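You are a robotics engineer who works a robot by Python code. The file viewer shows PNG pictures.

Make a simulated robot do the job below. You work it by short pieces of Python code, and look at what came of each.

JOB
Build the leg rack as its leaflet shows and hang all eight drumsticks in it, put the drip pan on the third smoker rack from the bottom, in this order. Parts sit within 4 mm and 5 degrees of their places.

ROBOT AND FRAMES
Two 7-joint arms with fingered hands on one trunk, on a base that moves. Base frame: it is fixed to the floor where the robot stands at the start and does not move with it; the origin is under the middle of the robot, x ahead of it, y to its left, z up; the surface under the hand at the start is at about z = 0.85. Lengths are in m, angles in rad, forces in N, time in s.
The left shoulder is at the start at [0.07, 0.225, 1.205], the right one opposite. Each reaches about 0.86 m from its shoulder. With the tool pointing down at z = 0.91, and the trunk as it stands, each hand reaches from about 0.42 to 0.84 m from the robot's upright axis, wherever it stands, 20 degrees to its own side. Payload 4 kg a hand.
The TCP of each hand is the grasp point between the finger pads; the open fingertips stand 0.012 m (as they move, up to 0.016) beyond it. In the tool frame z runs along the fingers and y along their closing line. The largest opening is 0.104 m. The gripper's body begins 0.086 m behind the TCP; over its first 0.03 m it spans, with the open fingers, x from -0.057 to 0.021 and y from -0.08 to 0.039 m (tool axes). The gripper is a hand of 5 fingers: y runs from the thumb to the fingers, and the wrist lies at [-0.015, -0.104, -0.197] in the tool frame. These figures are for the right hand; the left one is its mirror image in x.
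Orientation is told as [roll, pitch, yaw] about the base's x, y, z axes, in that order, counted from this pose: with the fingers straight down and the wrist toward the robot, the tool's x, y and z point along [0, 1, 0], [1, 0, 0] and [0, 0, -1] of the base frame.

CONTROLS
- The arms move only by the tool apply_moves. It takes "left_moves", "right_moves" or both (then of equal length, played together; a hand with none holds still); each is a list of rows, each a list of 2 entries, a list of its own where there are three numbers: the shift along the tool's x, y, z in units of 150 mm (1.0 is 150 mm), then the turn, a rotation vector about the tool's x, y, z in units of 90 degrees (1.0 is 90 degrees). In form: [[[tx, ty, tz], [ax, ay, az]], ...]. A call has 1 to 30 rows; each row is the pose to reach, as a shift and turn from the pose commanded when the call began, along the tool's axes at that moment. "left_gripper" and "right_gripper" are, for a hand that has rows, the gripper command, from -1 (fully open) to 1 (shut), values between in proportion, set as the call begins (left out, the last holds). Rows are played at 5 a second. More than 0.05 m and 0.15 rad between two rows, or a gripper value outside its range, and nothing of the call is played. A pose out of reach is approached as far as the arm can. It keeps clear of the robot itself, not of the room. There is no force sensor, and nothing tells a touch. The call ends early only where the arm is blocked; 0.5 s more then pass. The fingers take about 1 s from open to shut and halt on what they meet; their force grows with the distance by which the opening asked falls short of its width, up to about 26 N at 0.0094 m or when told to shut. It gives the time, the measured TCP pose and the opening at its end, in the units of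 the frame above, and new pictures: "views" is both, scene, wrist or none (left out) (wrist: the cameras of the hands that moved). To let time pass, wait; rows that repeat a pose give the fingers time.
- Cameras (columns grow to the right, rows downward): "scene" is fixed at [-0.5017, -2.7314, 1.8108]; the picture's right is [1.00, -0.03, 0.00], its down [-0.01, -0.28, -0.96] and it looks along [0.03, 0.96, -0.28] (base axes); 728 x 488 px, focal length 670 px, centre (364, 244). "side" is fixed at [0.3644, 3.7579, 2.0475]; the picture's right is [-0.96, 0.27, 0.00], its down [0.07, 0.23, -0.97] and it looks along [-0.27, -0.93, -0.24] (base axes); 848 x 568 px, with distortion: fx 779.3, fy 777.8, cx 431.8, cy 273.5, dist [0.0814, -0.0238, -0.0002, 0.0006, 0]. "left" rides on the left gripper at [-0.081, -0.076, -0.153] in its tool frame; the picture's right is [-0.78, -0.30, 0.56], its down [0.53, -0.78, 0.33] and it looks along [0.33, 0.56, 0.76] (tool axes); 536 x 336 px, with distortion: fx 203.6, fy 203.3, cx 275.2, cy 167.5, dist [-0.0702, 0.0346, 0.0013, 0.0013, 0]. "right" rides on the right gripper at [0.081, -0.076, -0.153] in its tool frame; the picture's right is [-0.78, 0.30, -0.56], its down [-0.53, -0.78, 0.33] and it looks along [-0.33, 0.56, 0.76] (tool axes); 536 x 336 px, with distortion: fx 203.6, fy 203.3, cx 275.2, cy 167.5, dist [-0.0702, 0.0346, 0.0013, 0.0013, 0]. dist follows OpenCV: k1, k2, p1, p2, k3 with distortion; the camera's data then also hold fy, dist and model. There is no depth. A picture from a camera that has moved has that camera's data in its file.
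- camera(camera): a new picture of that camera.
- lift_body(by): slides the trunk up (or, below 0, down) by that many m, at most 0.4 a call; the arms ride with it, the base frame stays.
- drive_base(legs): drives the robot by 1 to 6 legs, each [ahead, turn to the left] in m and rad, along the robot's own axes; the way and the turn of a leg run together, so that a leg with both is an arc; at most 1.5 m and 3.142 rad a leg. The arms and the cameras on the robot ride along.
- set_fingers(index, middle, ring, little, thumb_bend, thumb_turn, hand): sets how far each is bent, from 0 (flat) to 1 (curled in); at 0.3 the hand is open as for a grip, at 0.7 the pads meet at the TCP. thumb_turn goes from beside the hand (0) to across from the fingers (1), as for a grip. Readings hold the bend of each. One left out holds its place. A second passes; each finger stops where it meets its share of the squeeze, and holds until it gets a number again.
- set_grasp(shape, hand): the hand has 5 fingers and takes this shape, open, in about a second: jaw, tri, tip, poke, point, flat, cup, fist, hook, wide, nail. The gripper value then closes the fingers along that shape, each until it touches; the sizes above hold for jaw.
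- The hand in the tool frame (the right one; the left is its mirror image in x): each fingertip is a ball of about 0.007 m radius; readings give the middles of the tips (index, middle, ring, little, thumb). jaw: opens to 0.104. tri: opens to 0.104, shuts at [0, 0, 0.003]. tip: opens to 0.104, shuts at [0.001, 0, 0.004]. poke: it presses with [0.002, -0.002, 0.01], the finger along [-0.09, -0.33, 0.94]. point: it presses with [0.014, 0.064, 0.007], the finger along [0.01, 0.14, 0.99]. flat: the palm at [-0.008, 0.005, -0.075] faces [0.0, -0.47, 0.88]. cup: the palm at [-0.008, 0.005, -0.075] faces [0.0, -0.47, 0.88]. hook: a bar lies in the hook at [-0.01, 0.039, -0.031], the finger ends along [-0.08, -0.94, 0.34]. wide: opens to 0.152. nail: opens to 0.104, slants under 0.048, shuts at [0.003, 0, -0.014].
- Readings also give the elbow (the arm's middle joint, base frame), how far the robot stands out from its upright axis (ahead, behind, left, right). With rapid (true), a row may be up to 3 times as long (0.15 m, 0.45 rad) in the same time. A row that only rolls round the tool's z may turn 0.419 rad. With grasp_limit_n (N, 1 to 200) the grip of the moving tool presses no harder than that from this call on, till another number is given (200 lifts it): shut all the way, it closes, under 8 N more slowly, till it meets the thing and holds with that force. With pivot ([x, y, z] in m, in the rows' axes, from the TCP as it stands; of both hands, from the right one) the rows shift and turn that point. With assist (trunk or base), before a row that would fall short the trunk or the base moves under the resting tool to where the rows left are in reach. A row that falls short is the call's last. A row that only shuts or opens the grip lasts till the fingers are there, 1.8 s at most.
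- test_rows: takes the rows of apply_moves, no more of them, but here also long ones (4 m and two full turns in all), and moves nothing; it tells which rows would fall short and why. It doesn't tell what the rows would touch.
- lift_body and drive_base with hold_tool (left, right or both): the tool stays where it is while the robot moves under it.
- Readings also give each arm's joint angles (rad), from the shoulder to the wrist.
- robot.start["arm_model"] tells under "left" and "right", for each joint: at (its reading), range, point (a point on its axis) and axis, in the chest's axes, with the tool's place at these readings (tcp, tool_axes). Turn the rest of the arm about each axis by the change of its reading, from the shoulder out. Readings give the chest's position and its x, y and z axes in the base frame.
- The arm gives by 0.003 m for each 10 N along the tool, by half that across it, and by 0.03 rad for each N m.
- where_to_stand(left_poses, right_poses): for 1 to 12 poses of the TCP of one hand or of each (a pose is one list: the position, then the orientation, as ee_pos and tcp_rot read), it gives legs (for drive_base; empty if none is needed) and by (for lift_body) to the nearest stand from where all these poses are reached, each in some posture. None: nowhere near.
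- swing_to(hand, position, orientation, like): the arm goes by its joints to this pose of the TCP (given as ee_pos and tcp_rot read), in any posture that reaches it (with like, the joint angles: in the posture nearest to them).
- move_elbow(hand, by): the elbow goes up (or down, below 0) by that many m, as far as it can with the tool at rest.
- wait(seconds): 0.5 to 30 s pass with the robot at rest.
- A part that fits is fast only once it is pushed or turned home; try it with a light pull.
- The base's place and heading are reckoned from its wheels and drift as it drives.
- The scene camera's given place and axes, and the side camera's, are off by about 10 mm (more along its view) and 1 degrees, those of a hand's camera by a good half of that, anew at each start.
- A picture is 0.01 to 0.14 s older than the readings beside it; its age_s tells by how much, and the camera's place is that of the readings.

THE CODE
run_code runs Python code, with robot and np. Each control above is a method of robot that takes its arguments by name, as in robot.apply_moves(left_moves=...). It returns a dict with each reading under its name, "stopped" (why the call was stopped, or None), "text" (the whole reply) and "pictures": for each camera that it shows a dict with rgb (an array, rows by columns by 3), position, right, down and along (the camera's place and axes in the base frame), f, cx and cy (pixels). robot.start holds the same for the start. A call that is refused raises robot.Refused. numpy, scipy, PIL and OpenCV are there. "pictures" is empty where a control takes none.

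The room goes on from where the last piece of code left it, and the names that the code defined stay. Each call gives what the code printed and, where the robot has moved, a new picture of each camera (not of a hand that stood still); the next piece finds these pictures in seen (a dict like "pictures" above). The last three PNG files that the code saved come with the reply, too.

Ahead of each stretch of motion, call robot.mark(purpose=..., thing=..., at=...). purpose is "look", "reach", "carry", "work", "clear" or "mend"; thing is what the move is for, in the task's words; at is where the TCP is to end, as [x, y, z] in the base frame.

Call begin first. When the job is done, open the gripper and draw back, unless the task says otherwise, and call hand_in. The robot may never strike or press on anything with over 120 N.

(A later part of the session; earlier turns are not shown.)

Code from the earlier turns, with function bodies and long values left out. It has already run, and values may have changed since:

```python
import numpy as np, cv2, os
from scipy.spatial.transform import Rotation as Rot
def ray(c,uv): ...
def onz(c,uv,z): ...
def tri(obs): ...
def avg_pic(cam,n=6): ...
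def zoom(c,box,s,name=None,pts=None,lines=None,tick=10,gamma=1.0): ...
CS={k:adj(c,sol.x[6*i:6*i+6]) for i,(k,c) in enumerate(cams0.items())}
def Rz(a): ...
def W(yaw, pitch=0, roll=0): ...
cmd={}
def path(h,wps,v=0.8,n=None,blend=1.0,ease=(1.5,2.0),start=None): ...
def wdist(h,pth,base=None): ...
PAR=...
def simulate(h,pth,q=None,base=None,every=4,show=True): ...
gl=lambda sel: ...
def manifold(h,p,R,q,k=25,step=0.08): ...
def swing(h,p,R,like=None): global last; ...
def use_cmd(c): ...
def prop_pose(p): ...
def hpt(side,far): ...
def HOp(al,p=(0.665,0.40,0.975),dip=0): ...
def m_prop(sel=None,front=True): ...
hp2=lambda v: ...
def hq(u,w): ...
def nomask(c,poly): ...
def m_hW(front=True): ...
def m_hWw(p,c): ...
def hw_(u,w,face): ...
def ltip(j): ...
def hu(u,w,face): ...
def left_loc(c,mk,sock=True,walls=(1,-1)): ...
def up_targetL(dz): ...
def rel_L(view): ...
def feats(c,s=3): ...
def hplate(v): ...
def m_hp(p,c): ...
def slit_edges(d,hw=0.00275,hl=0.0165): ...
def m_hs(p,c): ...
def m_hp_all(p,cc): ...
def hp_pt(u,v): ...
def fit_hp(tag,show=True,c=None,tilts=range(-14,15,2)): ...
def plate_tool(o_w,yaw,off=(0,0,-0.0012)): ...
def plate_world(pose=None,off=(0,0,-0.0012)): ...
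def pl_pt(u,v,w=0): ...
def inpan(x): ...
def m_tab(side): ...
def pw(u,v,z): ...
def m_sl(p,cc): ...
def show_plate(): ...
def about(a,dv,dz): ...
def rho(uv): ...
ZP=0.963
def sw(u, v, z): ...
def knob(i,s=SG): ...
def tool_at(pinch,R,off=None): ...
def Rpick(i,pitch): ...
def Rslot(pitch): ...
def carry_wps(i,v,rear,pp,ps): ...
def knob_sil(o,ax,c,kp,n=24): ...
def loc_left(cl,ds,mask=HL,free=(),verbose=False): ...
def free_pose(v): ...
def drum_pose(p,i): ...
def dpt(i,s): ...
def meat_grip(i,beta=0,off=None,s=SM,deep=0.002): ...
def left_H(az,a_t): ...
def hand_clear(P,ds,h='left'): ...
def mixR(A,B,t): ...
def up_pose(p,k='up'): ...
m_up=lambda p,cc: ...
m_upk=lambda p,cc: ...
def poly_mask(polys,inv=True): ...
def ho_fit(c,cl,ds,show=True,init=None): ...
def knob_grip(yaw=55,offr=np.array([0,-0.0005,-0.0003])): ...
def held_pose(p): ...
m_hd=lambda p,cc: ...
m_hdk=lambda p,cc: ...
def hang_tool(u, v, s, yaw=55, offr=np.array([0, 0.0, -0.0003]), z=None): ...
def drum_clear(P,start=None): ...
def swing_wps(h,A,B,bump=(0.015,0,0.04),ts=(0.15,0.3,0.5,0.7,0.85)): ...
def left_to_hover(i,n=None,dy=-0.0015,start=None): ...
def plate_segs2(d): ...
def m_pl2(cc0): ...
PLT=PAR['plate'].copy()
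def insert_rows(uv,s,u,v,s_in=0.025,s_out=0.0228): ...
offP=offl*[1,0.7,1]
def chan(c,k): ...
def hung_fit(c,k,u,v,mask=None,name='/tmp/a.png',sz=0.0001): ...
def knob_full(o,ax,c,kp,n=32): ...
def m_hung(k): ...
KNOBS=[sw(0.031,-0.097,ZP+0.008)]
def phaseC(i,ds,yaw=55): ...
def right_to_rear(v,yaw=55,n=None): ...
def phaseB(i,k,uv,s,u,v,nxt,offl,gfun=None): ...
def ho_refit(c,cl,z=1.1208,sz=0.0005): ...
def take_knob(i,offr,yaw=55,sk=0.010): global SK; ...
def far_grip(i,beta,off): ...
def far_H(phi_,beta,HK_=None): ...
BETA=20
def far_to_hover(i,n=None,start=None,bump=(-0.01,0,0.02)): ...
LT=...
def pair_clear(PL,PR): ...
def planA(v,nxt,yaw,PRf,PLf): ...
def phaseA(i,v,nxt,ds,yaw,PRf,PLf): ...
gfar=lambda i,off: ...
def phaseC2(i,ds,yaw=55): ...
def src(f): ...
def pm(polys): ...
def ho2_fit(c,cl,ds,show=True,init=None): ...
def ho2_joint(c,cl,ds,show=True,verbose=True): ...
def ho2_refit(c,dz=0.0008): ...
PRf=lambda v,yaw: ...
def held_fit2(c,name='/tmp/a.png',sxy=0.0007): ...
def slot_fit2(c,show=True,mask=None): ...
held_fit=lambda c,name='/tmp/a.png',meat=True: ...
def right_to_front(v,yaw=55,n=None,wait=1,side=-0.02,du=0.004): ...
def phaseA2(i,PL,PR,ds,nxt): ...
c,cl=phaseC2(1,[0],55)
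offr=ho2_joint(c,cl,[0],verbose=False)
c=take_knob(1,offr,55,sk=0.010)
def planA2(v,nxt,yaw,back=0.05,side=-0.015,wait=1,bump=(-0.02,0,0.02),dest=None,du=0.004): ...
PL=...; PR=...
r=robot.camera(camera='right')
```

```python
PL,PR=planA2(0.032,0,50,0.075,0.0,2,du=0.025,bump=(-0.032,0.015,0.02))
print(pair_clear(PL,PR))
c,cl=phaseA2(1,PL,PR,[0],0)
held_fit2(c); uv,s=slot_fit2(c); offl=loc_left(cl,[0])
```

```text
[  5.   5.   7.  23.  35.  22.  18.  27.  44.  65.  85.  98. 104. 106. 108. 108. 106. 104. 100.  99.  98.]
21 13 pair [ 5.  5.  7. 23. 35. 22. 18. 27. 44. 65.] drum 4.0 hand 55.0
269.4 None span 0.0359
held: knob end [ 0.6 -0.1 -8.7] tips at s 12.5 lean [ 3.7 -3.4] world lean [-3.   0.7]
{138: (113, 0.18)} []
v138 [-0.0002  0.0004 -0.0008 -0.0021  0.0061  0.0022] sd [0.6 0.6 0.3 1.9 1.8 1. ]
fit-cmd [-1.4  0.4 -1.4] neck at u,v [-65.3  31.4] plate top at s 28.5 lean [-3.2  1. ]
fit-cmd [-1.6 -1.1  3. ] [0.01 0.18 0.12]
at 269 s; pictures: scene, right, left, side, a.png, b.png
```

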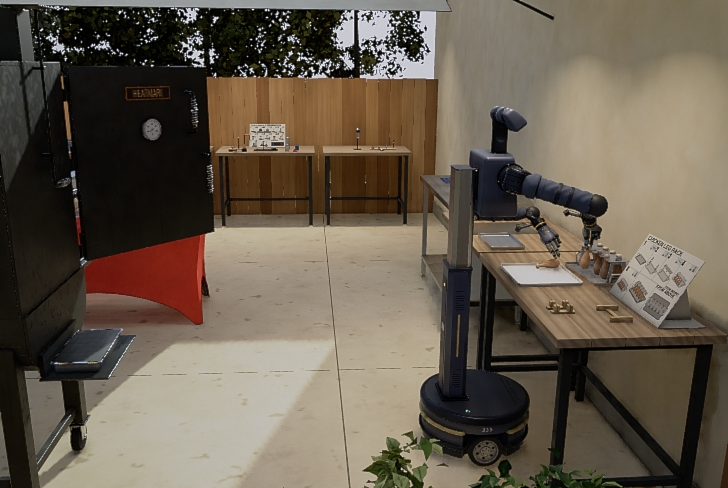

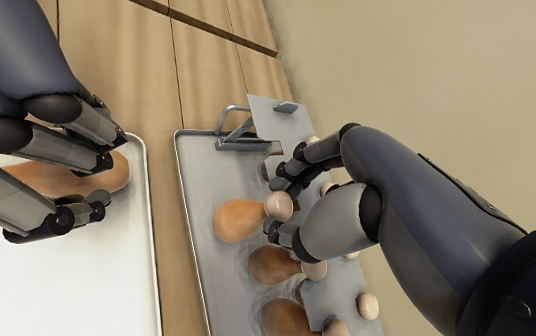

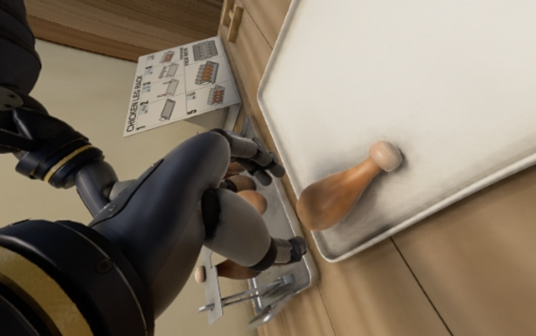

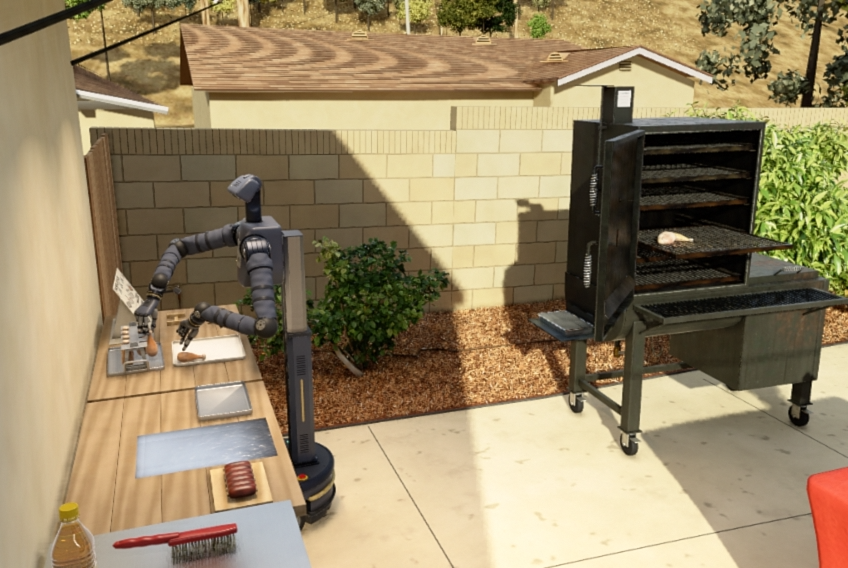

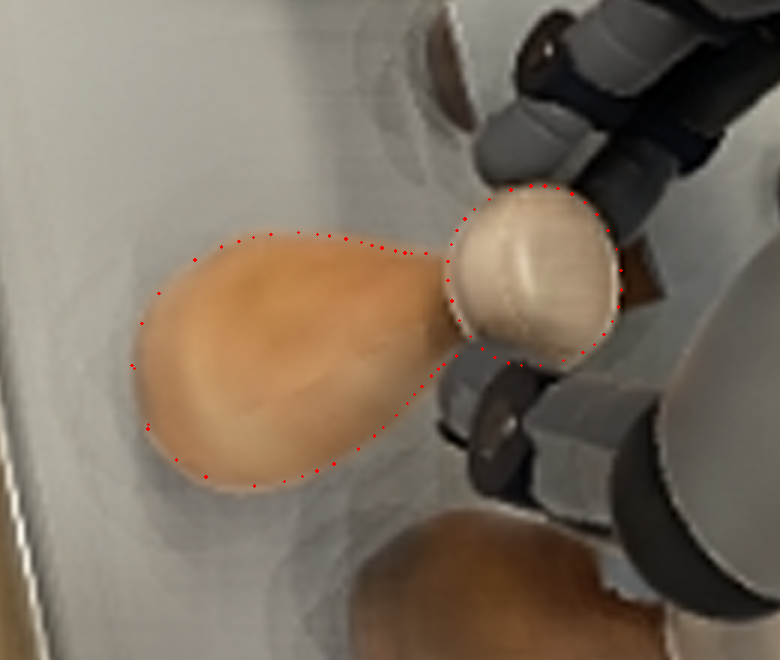

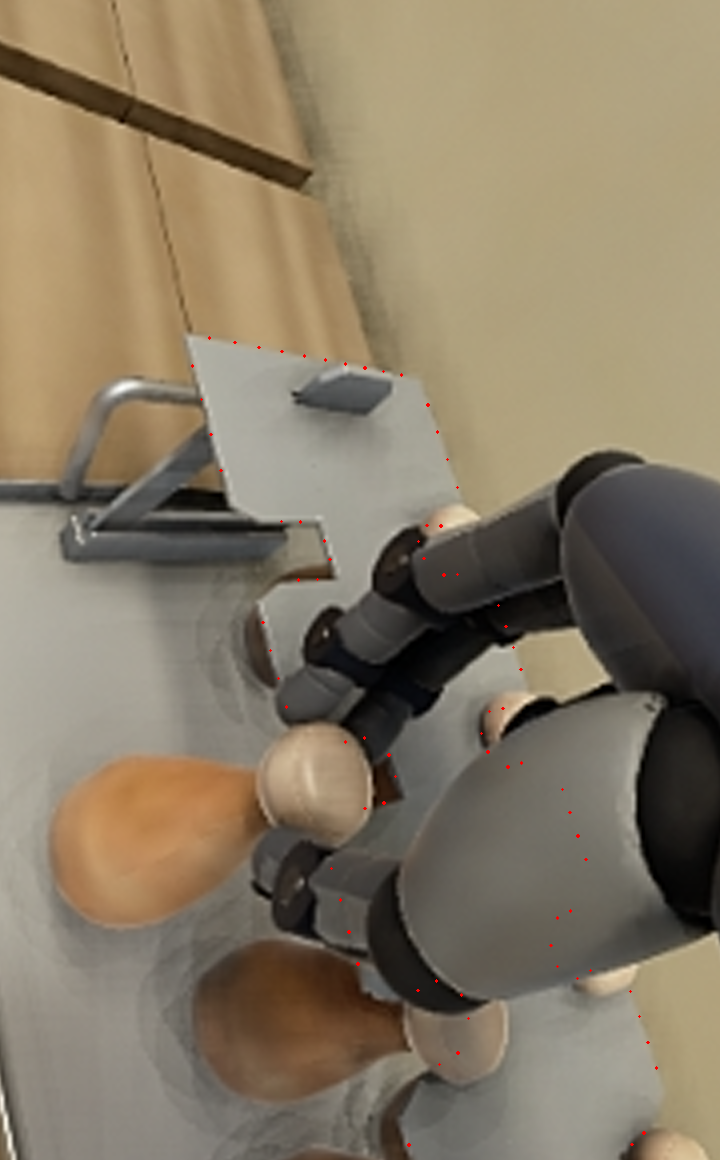

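```python
print(c['tips'][[0,1,4]])
def insert_rows(uv,s,u,v,s_in=0.025,s_out=0.0228):
    p,R=cmd['right']; Q=Rz(PLT[3]); P=[]; o,a=held_pose(PAR); rv=np.cross(R@a,[0,0,-1.]); nk=o+s*a
    for f,sv in ((0.15,s_in),(0.45,s_in),(0.75,s_in),(0.93,s_in),(1.0,s_out)):
        R2=Rot.from_rotvec(rv*0.8*min(1,f*1.4)).as_matrix()@R
        P.append((p+R@nk-R2@nk+Q@[(u-uv[0])*f,(v-uv[1])*min(1,f*6),0]+[0,0,sv-s],R2))
    return P
print(gfar(0,offl)[0], cmd['left'][0])
offl2=(offl+offP)/2+[0,0,0.0005]
c=phaseB(1,'k6',uv,s,-0.0308,0.032,0,offl2,gfun=gfar)
```

```text
[[ 0.0096  0.0172  0.004 ]
 [-0.0088  0.0166  0.004 ]
 [-0.0007 -0.019   0.0031]]
[0.5101 0.3955 0.8801] [0.5107 0.3922 0.9261]
fit-cmd [-1.8  1.  -2.1] neck at u,v [-30.9  32.6] plate top at s 21.5 lean [-0.6  0.2]
272.7 left [[-0.0078, 0.0271, 0.0036], [0.0083, 0.0261, 0.0039], [0.0004, -0.03, 0.0039]] 0.0399
fit-cmd [-2.   0.8 -1.6] neck at u,v [-31.1  32.4] plate top at s 22.0 lean [-0.7  0.2]
k6 [-29.  31.   0.]
at 273 s; pictures: scene, right, left, side, a.png
```

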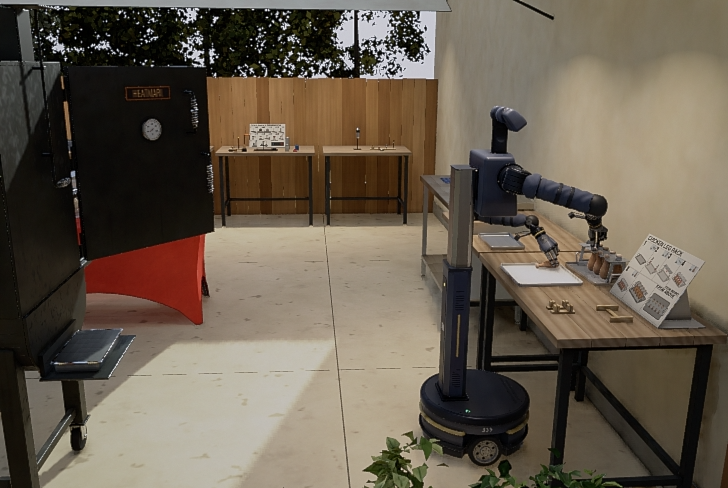

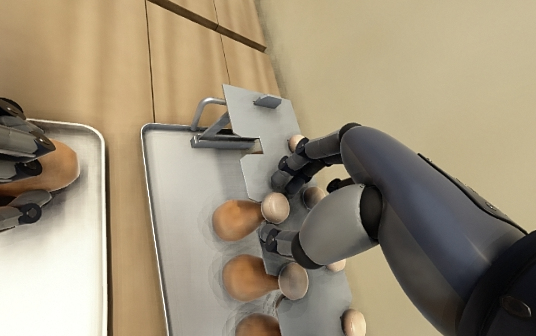

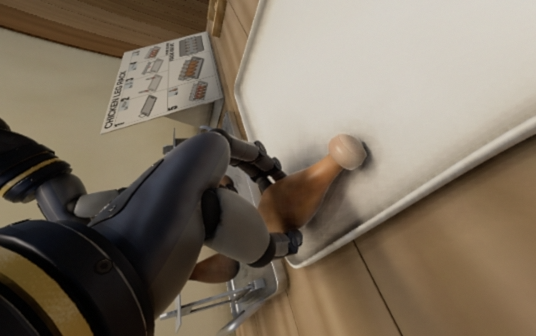

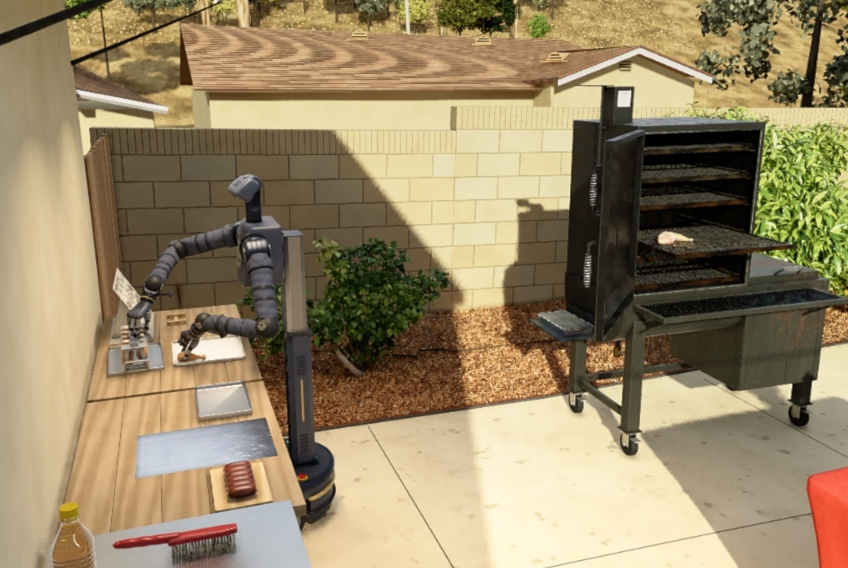

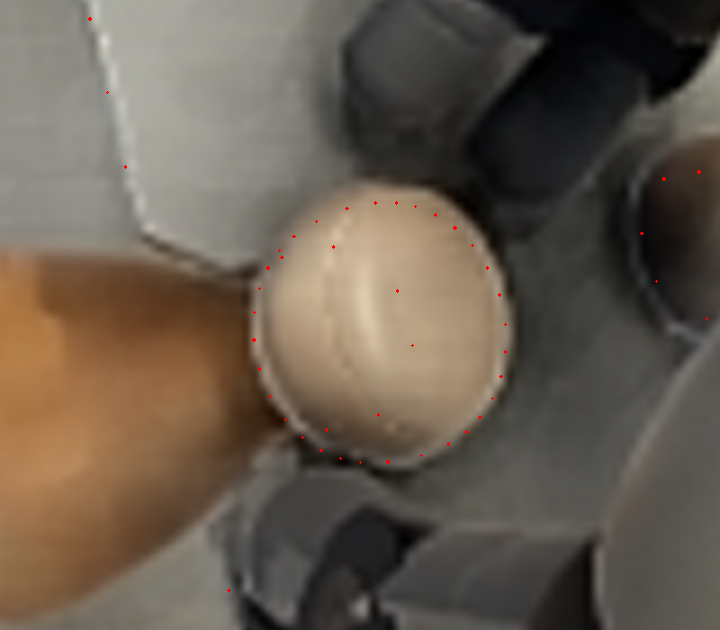

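```python
PAR['k6']=np.array([-0.0288,0.0318,0]); KNOBS[-1]=sw(-0.0288,0.0318,ZP+0.008)
c,cl=phaseC2(0,[],55)
PAR['up']=np.array([0.5625,0.273,1.094,0,-0.04])
offr=ho2_fit(c,cl,[],show=False,init=PAR['up']); offr=ho2_joint(c,cl,[],verbose=False)
```

```text
20 None knob z [0.871 0.889 0.911 0.925 0.937 0.951 0.966 0.981 0.996 1.011 1.025 1.038 1.051 1.062 1.071 1.079 1.086 1.09  1.092 1.093] gap [0.281 0.278 0.276 0.276 0.274 0.27  0.263 0.254 0.242 0.226 0.205 0.179 0.15  0.118 0.088 0.062 0.042 0.029 0.024 0.024]
277.3 None [[-0.009, 0.0266, 0.0041], [0.0091, 0.0259, 0.0041], [0.0004, -0.03, 0.0039]] 0.0388
left fit-cmd [-2.1 -0.3  0.9]
{143: (44, 0.4), 142: (41, 0.4)} []
up [ 0.5614  0.271   1.0944 -0.011  -0.0458] sd [0.2 0.3 0.2 4.4 5.4]
right fit-cmd [-1.5  0.3 -1.3] knob-HK2 [-3.7  0.6 -0. ] lean deg [-0.6 -2.6]
right fit-cmd [-2.   0.2 -1.9] left [-2.  -0.3  1.7] knob-HK2 [-3.6  0.2  0. ] lean deg [-0.5 -2.3]
at 277 s; pictures: scene, right, left, side, a.png
```

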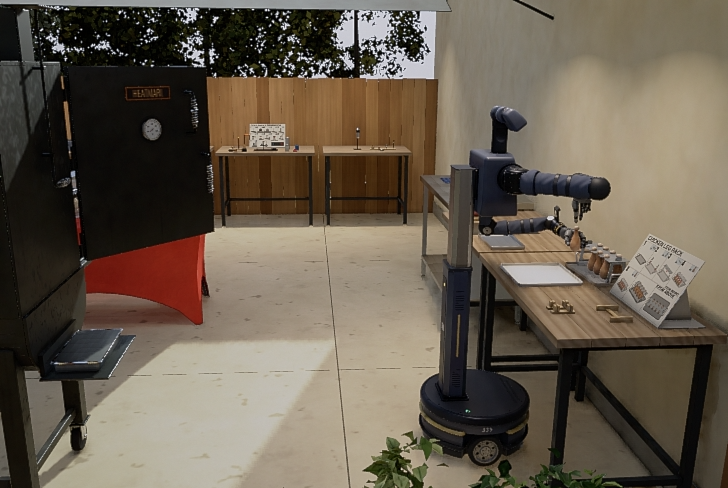

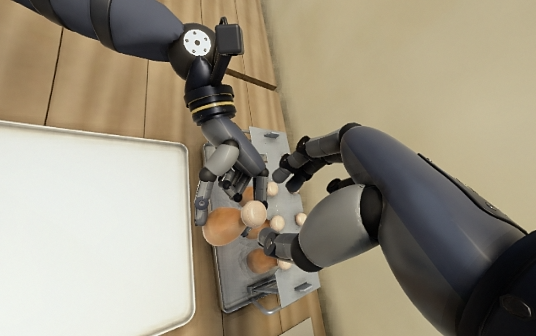

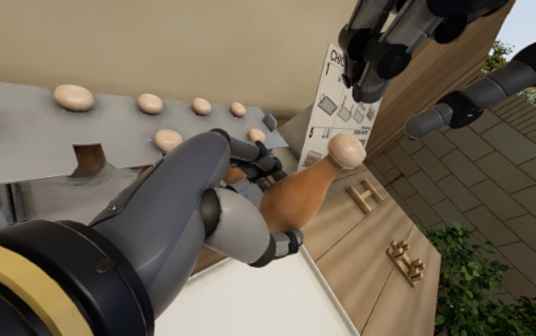

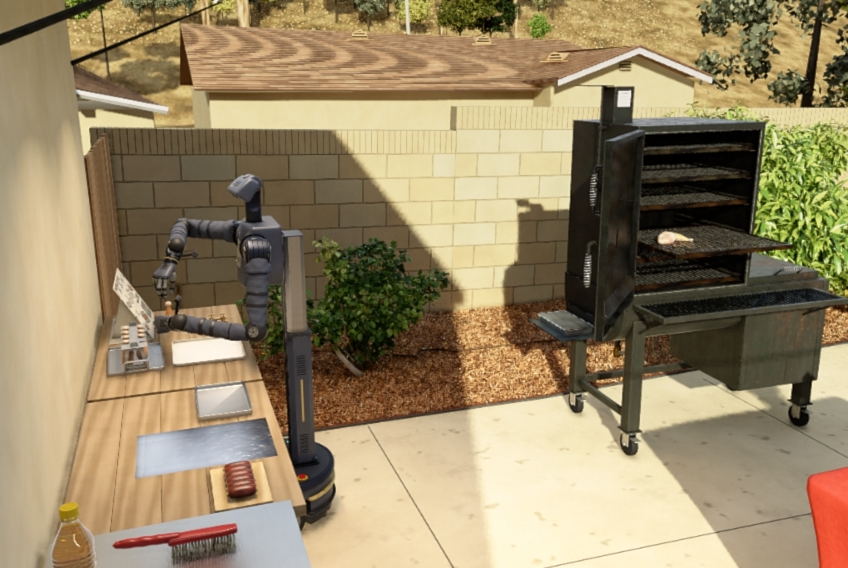

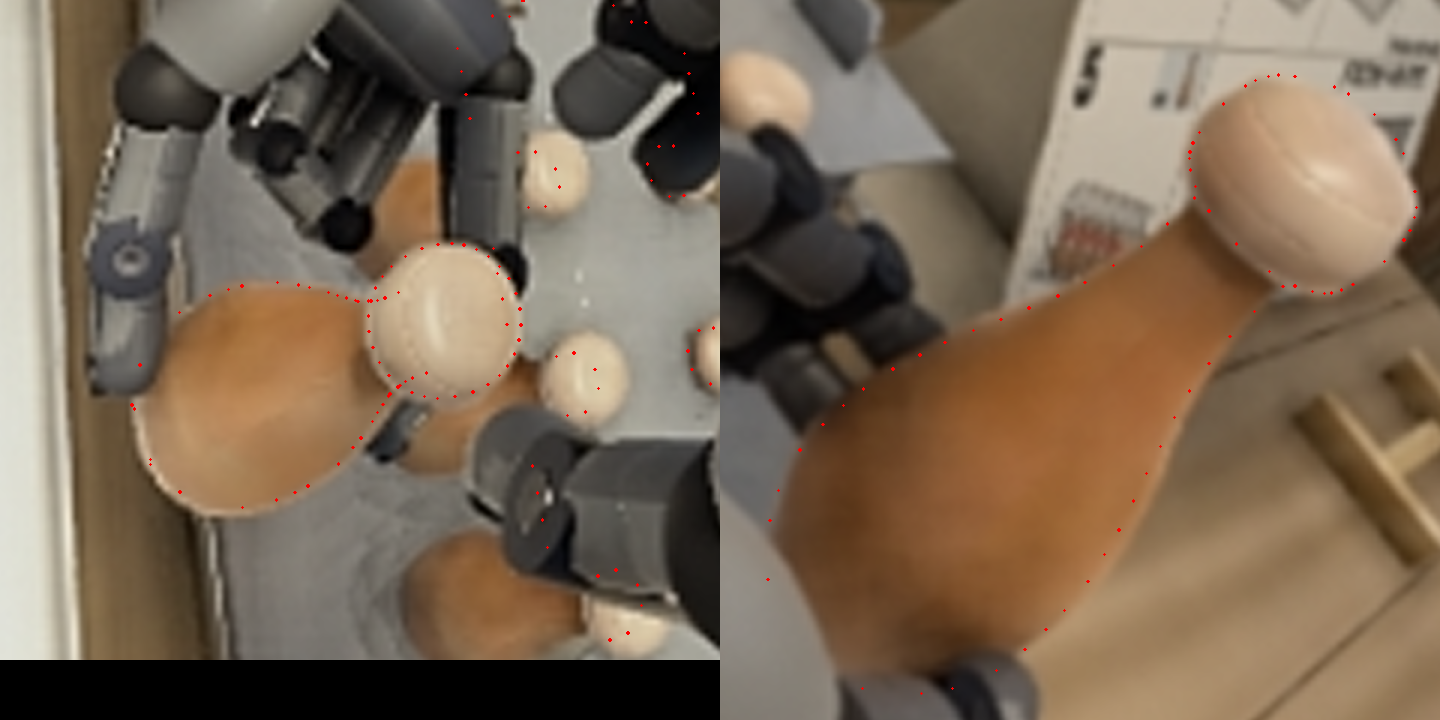

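```python
ho2_refit(c,dz=0.0004)
c=take_knob(0,offr,55,sk=0.010)
S=avg_pic('scene',6); D=avg_pic('side',6)
zoom(D,(520,70,848,470),3.2,'/tmp/b.png',tick=20,gamma=0.6)
zoom(S,(0,0,260,488),3,'/tmp/c.png',tick=20,gamma=0.5)
```

```text
knob-HK2 [-4.2 -0.   0.7] lean deg [ 0.2 -2.2]
280.2 [[0.0088, 0.0155, 0.0047], [-0.0088, 0.0162, 0.004], [0.0006, -0.0195, 0.0033]] span 0.0354
held: knob end [-0.8 -1.3 -5.6] tips at s 9.4 lean [2.3 0.2] world lean [ 1.3 -0.6]
at 280 s; pictures: scene, right, side, a.png, b.png, c.png
```

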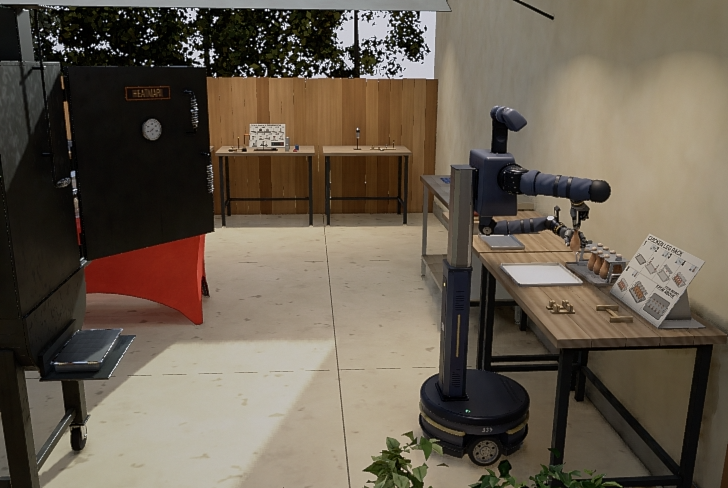

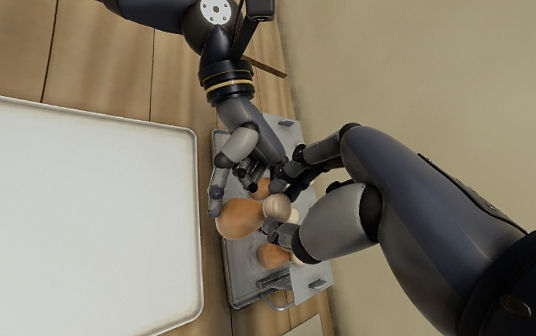

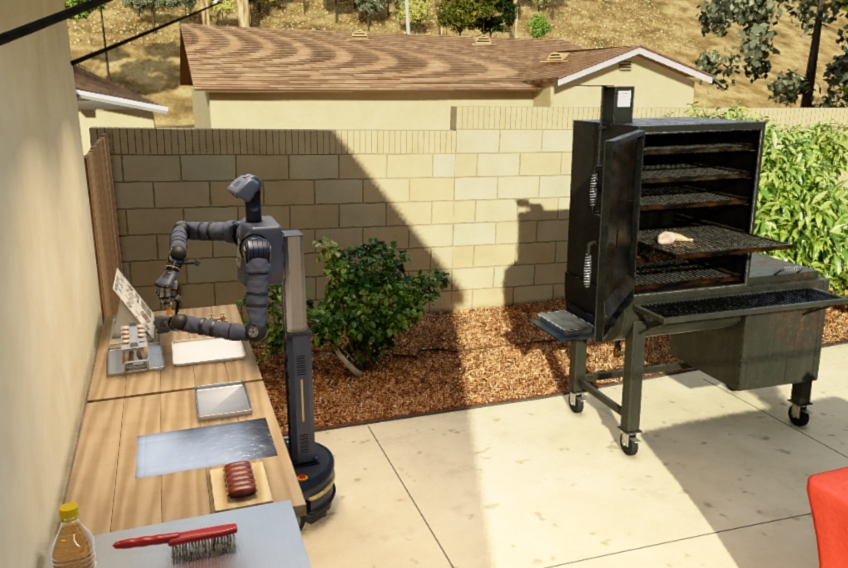

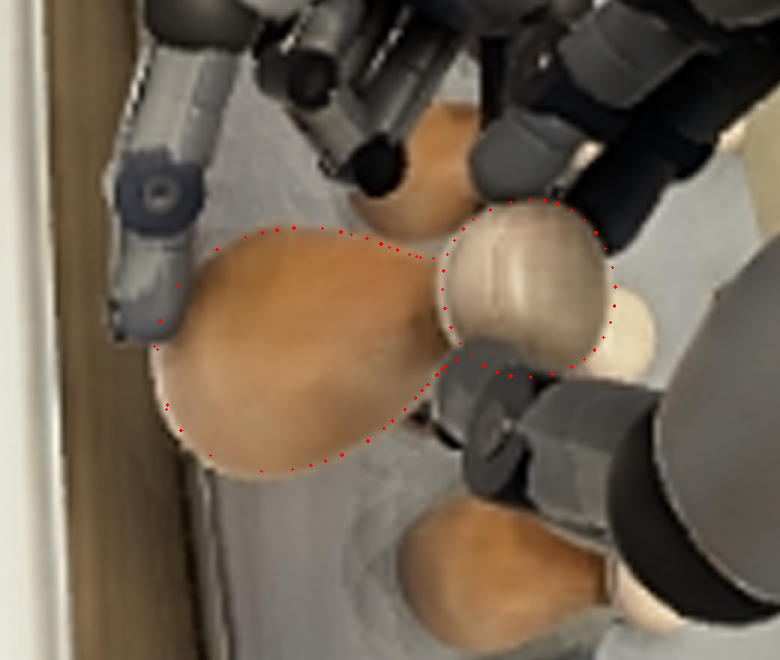

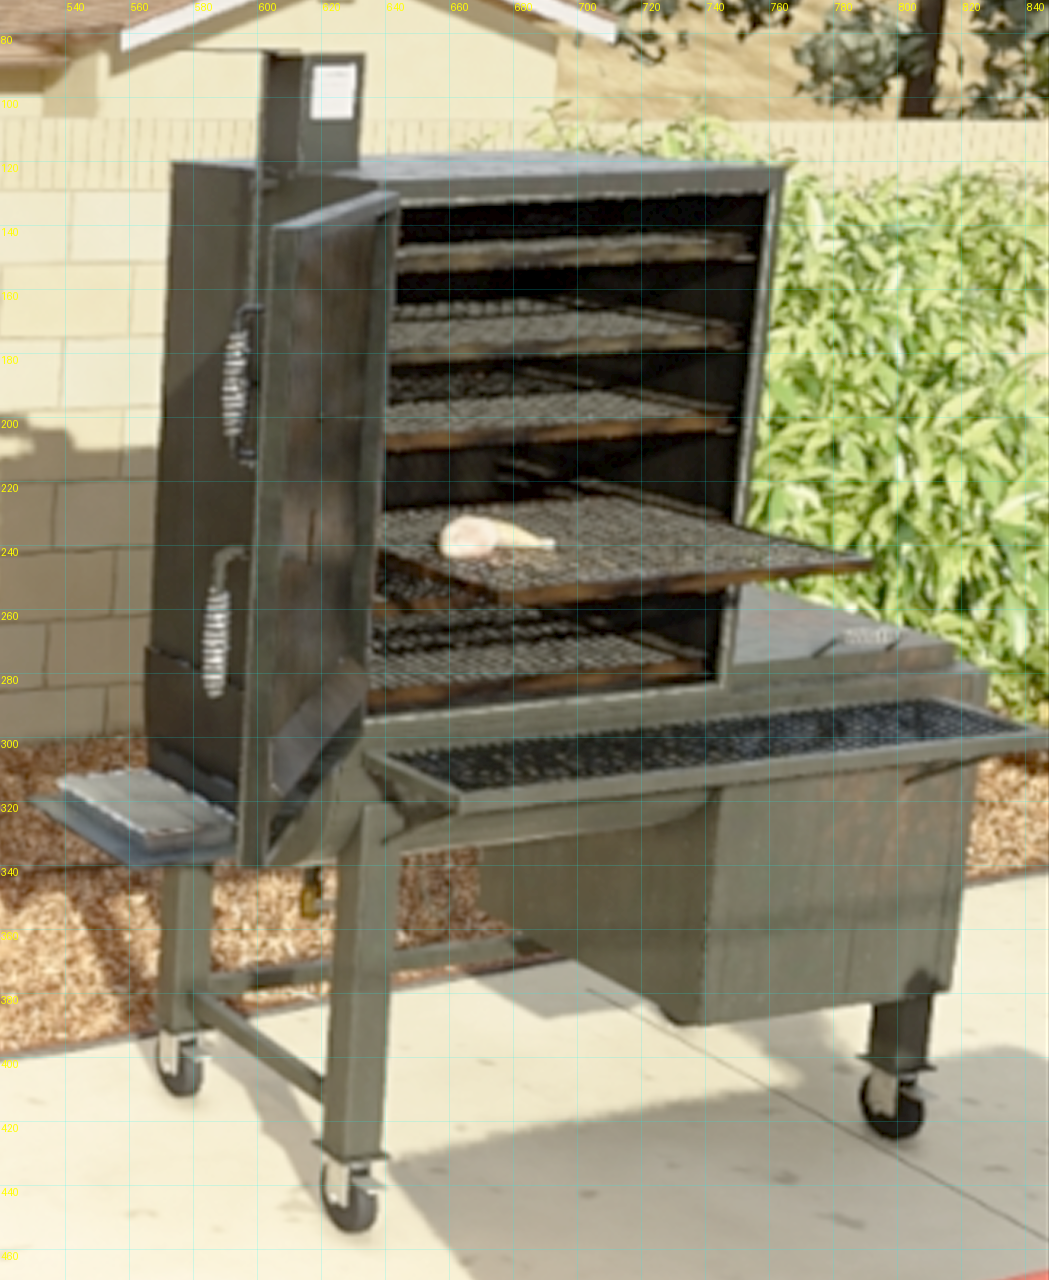

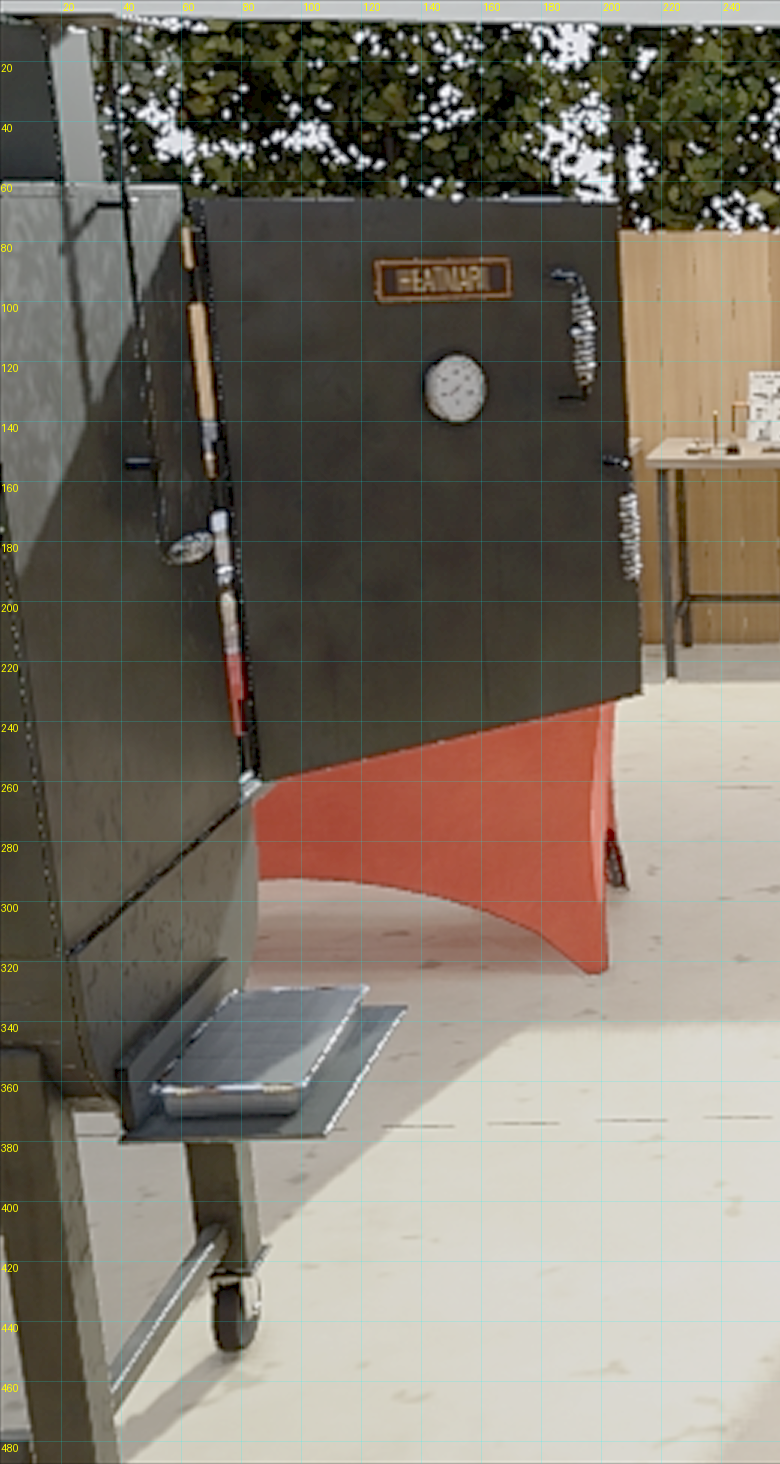

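```python
cS,cD=CS['S'],CS['D']
pp={'door top out':((205.7,66.3),(605.6,141)),'door bot out':((213.3,230.3),(595,340.4)),'door top hinge':((67.3,66.3),(643,130)),'door bot hinge':((87,260.3),(632.5,297)),'wheel FL':((77.3,450.3),(629.7,454.7)),'shelf front out':((135,335.7),(562,340)),'shelf rear out':((108,378.3),(529,319.5)),'cab top FL':((60,61),(641.5,127))}
for k,(a,b) in pp.items(): X,e=tri([(cS,a),(cD,b)]); print(k,X.round(3),e)
for k,uv in {'wFL':(629.7,454.7),'wRL':(576.3,412.2),'wFR':(800,425.3)}.items(): print(k,onz(cD,uv,0.0).round(3))
print(onz(cS,(77.3,450.3),0).round(3))
zoom(D,(620,200,810,320),7,'/tmp/a.png',tick=10,gamma=0.6)
zoom(D,(520,295,620,350),10,'/tmp/b.png',tick=10,gamma=0.7)
```

```text
door top out [-1.212  0.834  1.798] [array([0.3, 1.5]), array([ 0.3, -1.9])]
door bot out [-1.215  0.838  0.936] [array([1.1, 1.2]), array([ 1.3, -1.5])]
door top hinge [-1.699  0.297  1.797] [array([0.3, 1.6]), array([ 0.2, -1.4])]
door bot hinge [-1.702  0.292  0.936] [array([-0.4, -0.5]), array([-0.3,  0.5])]
wheel FL [-1.803  0.201 -0.007] [array([1.1, 0.8]), array([ 0.9, -0.8])]
shelf front out [-1.431  0.057  0.653] [array([0.3, 0.2]), array([ 0.2, -0.2])]
shelf rear out [-1.411 -0.352  0.648] [array([0.4, 0.3]), array([ 0.2, -0.2])]
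cab top FL [-1.712  0.259  1.813] [array([0.5, 2.9]), array([ 0.3, -2.4])]
wFL [-1.786  0.22   0.   ]
wRL [-1.755 -0.374  0.   ]
wFR [-2.954  0.146  0.   ]
[-1.806  0.197  0.   ]
at 280 s; pictures: a.png, b.png
```

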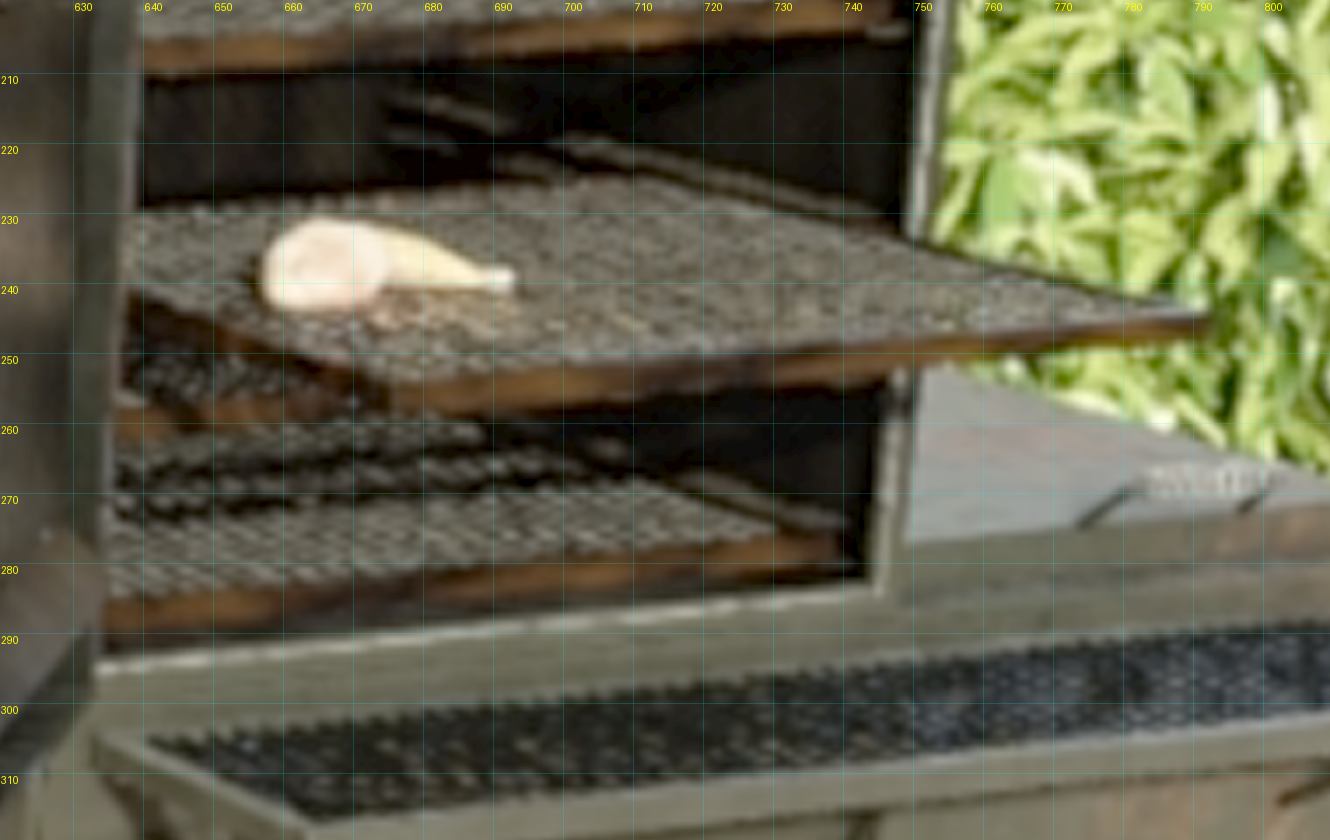

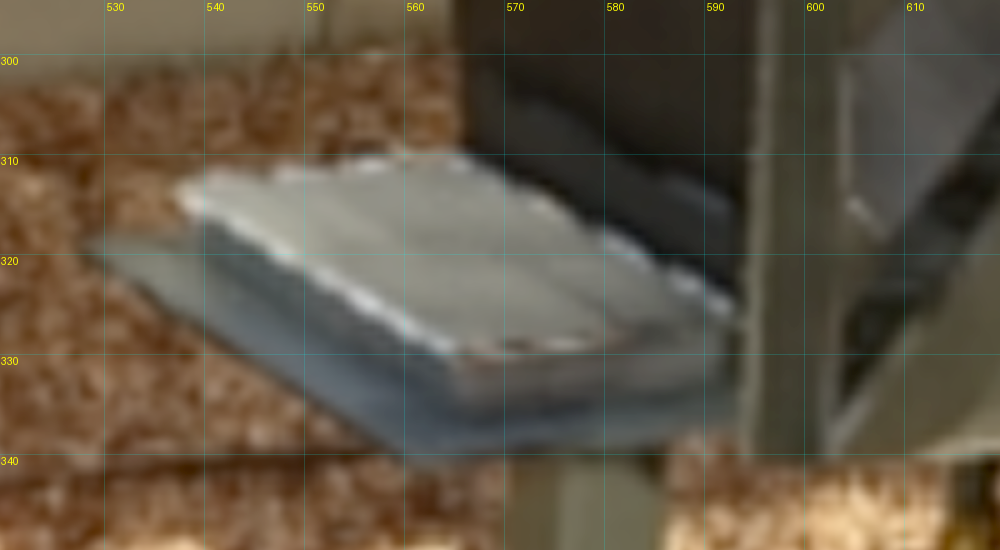

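```python
PS=0.046; SA=np.array([-np.cos(PS),-np.sin(PS),0]); SB=np.array([-np.sin(PS),np.cos(PS),0]); SO=np.array([-1.712,0.272,0])
def sm(a,b,z): return SO+a*SA+b*SB+[0,0,z]
def ms(X): X=np.asarray(X)-SO; return np.array([X@SA,X@SB,X[2]])
def onp(c,uv,n,X0): v=ray(c,uv); return c['position']+v*((X0-c['position'])@n)/(v@n)
for k,uv in {'top FR':(765.3,122.2),'open BR':(743.5,283),'open BL':(633,295),'open TR':(759.5,131),'r1 R top':(738,275),'r1 L top':(635,285),'r2 L top':(636,257.5),'r4 L top':(639,205),'r4 R top':(745,199.5),'r3 R at front':(748,233.5),'r3 L at front':(637.5,240.5),'shelf RL':(633,305),'shelf RR':(812.8,288.1)}.items(): print(k,ms(onp(cD,uv,SB,SO)).round(3))
for z in (1.22,1.23,1.24,1.25,1.26):
    print(z,{k:ms(onz(cD,uv,z)).round(3)[:2].tolist() for k,uv in {'FL':(675.5,254.3),'FR':(791,243.8),'RR':(707,224.3),'Rmid':(748,233.5),'Lmid':(637.5,240.5)}.items()})
for z in (0.86,0.87,0.88,0.89):
    print(z,{k:ms(onz(cD,uv,z)).round(3)[:2].tolist() for k,uv in {'FL':(661.5,317),'RL':(633,305),'RR':(812.8,288.1),'FR':(848,298)}.items()})
print('door',ms([-1.213,0.836,0.936]),ms([-1.70,0.295,0.936]))
print([ms(onz(cD,uv,0)).round(3) for uv in [(629.7,454.7),(800,425.3)]])
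# red table
print('red',onz(cS,(199,323),0).round(3),onz(cS,(208,295),0).round(3))
```

```text
top FR [0.719 0.    1.805]
open BR [ 0.688 -0.     0.948]
open BL [0.006 0.    0.942]
open TR [0.689 0.    1.761]
r1 R top [0.648 0.    0.996]
r1 L top [0.015 0.    0.995]
r2 L top [0.01  0.    1.142]
r4 L top [0.008 0.    1.415]
r4 R top [0.644 0.    1.407]
r3 R at front [ 0.685 -0.     1.222]
r3 L at front [ 0.013 -0.     1.232]
shelf RL [0.01  0.    0.888]
shelf RR [1.155 0.    0.878]
1.22 {'FL': [0.031, 0.293], 'FR': [0.706, 0.281], 'RR': [0.665, -0.309], 'Rmid': [0.693, -0.009], 'Lmid': [0.044, -0.048]}
1.23 {'FL': [0.003, 0.331], 'FR': [0.67, 0.319], 'RR': [0.63, -0.264], 'Rmid': [0.657, 0.032], 'Lmid': [0.017, -0.006]}
1.24 {'FL': [-0.024, 0.368], 'FR': [0.635, 0.356], 'RR': [0.595, -0.22], 'Rmid': [0.622, 0.073], 'Lmid': [-0.011, 0.035]}
1.25 {'FL': [-0.052, 0.405], 'FR': [0.599, 0.394], 'RR': [0.56, -0.175], 'Rmid': [0.587, 0.114], 'Lmid': [-0.038, 0.076]}
1.26 {'FL': [-0.079, 0.443], 'FR': [0.564, 0.431], 'RR': [0.525, -0.13], 'Rmid': [0.551, 0.155], 'Lmid': [-0.066, 0.118]}
0.86 {'FL': [0.079, 0.152], 'RL': [0.064, -0.081], 'RR': [1.206, -0.051], 'FR': [1.225, 0.172]}
0.87 {'FL': [0.06, 0.179], 'RL': [0.044, -0.051], 'RR': [1.177, -0.022], 'FR': [1.196, 0.199]}
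0.88 {'FL': [0.04, 0.206], 'RL': [0.025, -0.022], 'RR': [1.148, 0.007], 'FR': [1.166, 0.226]}
0.89 {'FL': [0.021, 0.234], 'RL': [0.005, 0.007], 'RR': [1.119, 0.035], 'FR': [1.137, 0.253]}
door [-0.5244  0.5405  0.936 ] [-0.013   0.0224  0.936 ]
[array([ 0.076, -0.048,  0.   ]), array([ 1.246, -0.069,  0.   ])]
red [-1.566  1.861  0.   ] [-1.622  2.478 -0.   ]
at 280 s; pictures: none, as the robot has not moved
```

```python
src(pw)
PY=PAR['pan'][3]; BARZ=0.911; BARV=0.183
def hook_pose(h,out=0.0,up=0.0,th=35,du=0.0,bar=None,yaw=None,HB=(-0.01,0.039,-0.031)):
    sg=1 if h=='left' else -1; yaw=PY if yaw is None else yaw
    R=Rz(yaw)@W(90*sg,0,-th*sg); hb=np.array([-sg*HB[0],HB[1],HB[2]])
    b=(pw(0,sg*BARV,BARZ) if bar is None else bar)+Rz(yaw)@[du,sg*out,up]
    return (b-R@hb,R)
def box_d(X,lo,hi): return np.linalg.norm(np.maximum(0,np.maximum(np.array(lo)-X,X-np.array(hi))),axis=-1)
def rack_clear(P,sph,h='left'):
    out=[]
    for p,R in P:
        X=np.array([p+R@(np.array(x)*([1,1,1] if h=='left' else [-1,1,1])) for x,r in sph]); r=np.array([r for x,r in sph]); L=(X-pw(0,0,0))@Rz(PY)
        d=np.minimum.reduce([box_d(L,(-0.052,-0.166,0.86),(0.052,0.166,0.982)),box_d(L,(-0.112,-0.17,0.85),(0.112,0.17,0.867)),box_d(L,(-0.044,-0.187,0.86),(0.044,0.187,0.915)),L[:,2]-0.852])-r
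        out.append(d.min())
    return (np.array(out)*1000).round(0)
def arms_clear(PL,PR):
    out=[]
    for k in range(max(len(PL),len(PR))):
        pl,Rl=PL[min(k,len(PL)-1)]; pr,Rr=PR[min(k,len(PR)-1)]
        out.append(min(np.linalg.norm(pl+Rl@np.array(x)-pr-Rr@(np.array(y)*[-1,1,1]))-r-r2 for x,r in LT for y,r2 in LT))
    return (np.array(out)*1000).round(0)
dest=hook_pose('left',0.10,0.045,35); print(dest[0])
for back,bump,wait in ((0.09,(-0.02,0.04,0.03),2),(0.1,(-0.01,0.05,0.03),3),(0.11,(0,0.05,0.02),3)):
    PL,PR=planA2(0.096,None,42,back,0.005,wait,du=0.02,bump=bump,dest=dest)
    print(len(PL),len(PR),'pair',pair_clear(PL,PR),'\n rack',rack_clear(PL,LT),'\n arms',arms_clear(PL,PR),'drum',drum_clear(PR)[-7:])
print(np.array([p for p,R in PL]).round(3)); print(wdist('left',PL).round(2),wdist('right',PR).round(2)); q=simulate('left',PL,every=3); q=simulate('right',PR,every=3)
```

```text
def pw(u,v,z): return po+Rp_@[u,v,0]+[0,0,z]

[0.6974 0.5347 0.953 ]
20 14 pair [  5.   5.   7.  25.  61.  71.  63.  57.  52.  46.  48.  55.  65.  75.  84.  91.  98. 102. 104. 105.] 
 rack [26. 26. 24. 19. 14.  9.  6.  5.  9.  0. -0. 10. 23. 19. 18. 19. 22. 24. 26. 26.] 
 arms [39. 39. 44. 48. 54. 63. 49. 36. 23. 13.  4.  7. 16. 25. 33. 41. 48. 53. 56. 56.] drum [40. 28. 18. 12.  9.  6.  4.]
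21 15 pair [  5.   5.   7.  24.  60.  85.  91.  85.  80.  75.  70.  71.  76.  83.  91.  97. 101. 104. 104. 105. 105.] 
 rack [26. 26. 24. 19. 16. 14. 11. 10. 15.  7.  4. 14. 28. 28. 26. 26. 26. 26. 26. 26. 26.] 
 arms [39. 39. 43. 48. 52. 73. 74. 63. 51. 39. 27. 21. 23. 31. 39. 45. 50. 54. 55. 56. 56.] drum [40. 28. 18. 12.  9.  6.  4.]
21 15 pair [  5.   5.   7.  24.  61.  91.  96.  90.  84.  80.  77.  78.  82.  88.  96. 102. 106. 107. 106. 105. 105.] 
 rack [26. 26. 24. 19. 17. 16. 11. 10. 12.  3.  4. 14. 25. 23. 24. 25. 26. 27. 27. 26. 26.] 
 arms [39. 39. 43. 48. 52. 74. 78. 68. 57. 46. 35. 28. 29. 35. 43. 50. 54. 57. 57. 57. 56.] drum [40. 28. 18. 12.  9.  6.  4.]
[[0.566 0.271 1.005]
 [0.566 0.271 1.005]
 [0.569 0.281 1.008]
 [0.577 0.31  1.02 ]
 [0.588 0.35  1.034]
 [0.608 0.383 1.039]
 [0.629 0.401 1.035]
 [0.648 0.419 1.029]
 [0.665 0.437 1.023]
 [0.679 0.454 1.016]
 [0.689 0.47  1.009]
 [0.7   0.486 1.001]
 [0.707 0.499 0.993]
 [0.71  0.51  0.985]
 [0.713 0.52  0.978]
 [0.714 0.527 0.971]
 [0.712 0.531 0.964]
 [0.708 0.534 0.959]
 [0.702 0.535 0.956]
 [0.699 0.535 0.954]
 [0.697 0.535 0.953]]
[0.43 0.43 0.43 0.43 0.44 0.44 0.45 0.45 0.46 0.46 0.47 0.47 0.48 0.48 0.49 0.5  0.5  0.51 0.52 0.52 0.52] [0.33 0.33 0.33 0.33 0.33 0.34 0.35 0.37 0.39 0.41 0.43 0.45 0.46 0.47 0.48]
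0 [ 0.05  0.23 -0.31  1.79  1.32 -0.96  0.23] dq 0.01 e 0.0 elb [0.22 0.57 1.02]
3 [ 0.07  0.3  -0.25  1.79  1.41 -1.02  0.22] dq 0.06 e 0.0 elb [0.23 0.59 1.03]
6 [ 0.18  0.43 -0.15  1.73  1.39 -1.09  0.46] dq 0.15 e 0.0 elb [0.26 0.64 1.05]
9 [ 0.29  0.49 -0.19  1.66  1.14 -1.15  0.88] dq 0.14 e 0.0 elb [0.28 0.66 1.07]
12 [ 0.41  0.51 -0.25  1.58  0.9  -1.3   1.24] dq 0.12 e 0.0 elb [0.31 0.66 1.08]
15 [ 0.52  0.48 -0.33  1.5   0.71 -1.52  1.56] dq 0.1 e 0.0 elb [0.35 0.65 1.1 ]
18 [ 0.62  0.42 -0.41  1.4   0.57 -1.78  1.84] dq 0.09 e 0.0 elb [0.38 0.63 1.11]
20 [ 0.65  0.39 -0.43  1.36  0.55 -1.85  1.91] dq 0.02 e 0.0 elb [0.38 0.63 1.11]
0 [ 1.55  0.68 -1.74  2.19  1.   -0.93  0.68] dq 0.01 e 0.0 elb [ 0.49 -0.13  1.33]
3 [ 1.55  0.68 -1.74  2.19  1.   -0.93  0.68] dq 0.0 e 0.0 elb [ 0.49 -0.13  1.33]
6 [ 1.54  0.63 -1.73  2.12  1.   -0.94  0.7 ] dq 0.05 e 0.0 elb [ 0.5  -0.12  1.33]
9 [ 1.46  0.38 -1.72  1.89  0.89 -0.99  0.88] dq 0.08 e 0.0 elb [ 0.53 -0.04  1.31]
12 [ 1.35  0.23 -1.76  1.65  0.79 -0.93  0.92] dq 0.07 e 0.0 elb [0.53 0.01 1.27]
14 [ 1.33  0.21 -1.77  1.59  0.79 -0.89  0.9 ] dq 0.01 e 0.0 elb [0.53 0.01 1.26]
at 280 s; pictures: none, as the robot has not moved
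```

```python
PL,PR=planA2(0.096,None,42,0.10,0.005,3,du=0.02,bump=(-0.025,0.06,0.04),dest=dest)
print(rack_clear(PL,LT),arms_clear(PL,PR))
assert rack_clear(PL,LT).min()>=15 and arms_clear(PL,PR).min()>=25
c,cl=phaseA2(0,PL,PR,[],'handle')
held_fit2(c); uv,s=slot_fit2(c)
```

```text
[26. 26. 24. 19. 16. 16. 15. 18. 23. 16. 17. 29. 40. 41. 39. 36. 33. 31. 28. 27. 26.] [39. 39. 43. 48. 52. 72. 76. 65. 54. 42. 32. 30. 32. 38. 45. 50. 53. 55. 56. 57. 56.]
21 15 pair [ 5.  5.  7. 24. 60. 87. 95. 91. 87. 79.] drum 4.0 hand None
285.7 None span 0.0332
held: knob end [-0.9 -1.3 -4.7] tips at s 8.5 lean [ 1.4 -0.2] world lean [ 0.4 -0.9]
{145: (97, 0.18)} []
v145 [-0.0003  0.     -0.0011 -0.0026  0.0038 -0.0015] sd [0.6 0.5 0.3 2.1 1.7 1.2]
fit-cmd [-1.4  0.9 -1. ] neck at u,v [-62.9  95.8] plate top at s 24.2 lean [ 0.2 -0.8]
at 286 s; pictures: scene, right, left, side, a.png, b.png
```

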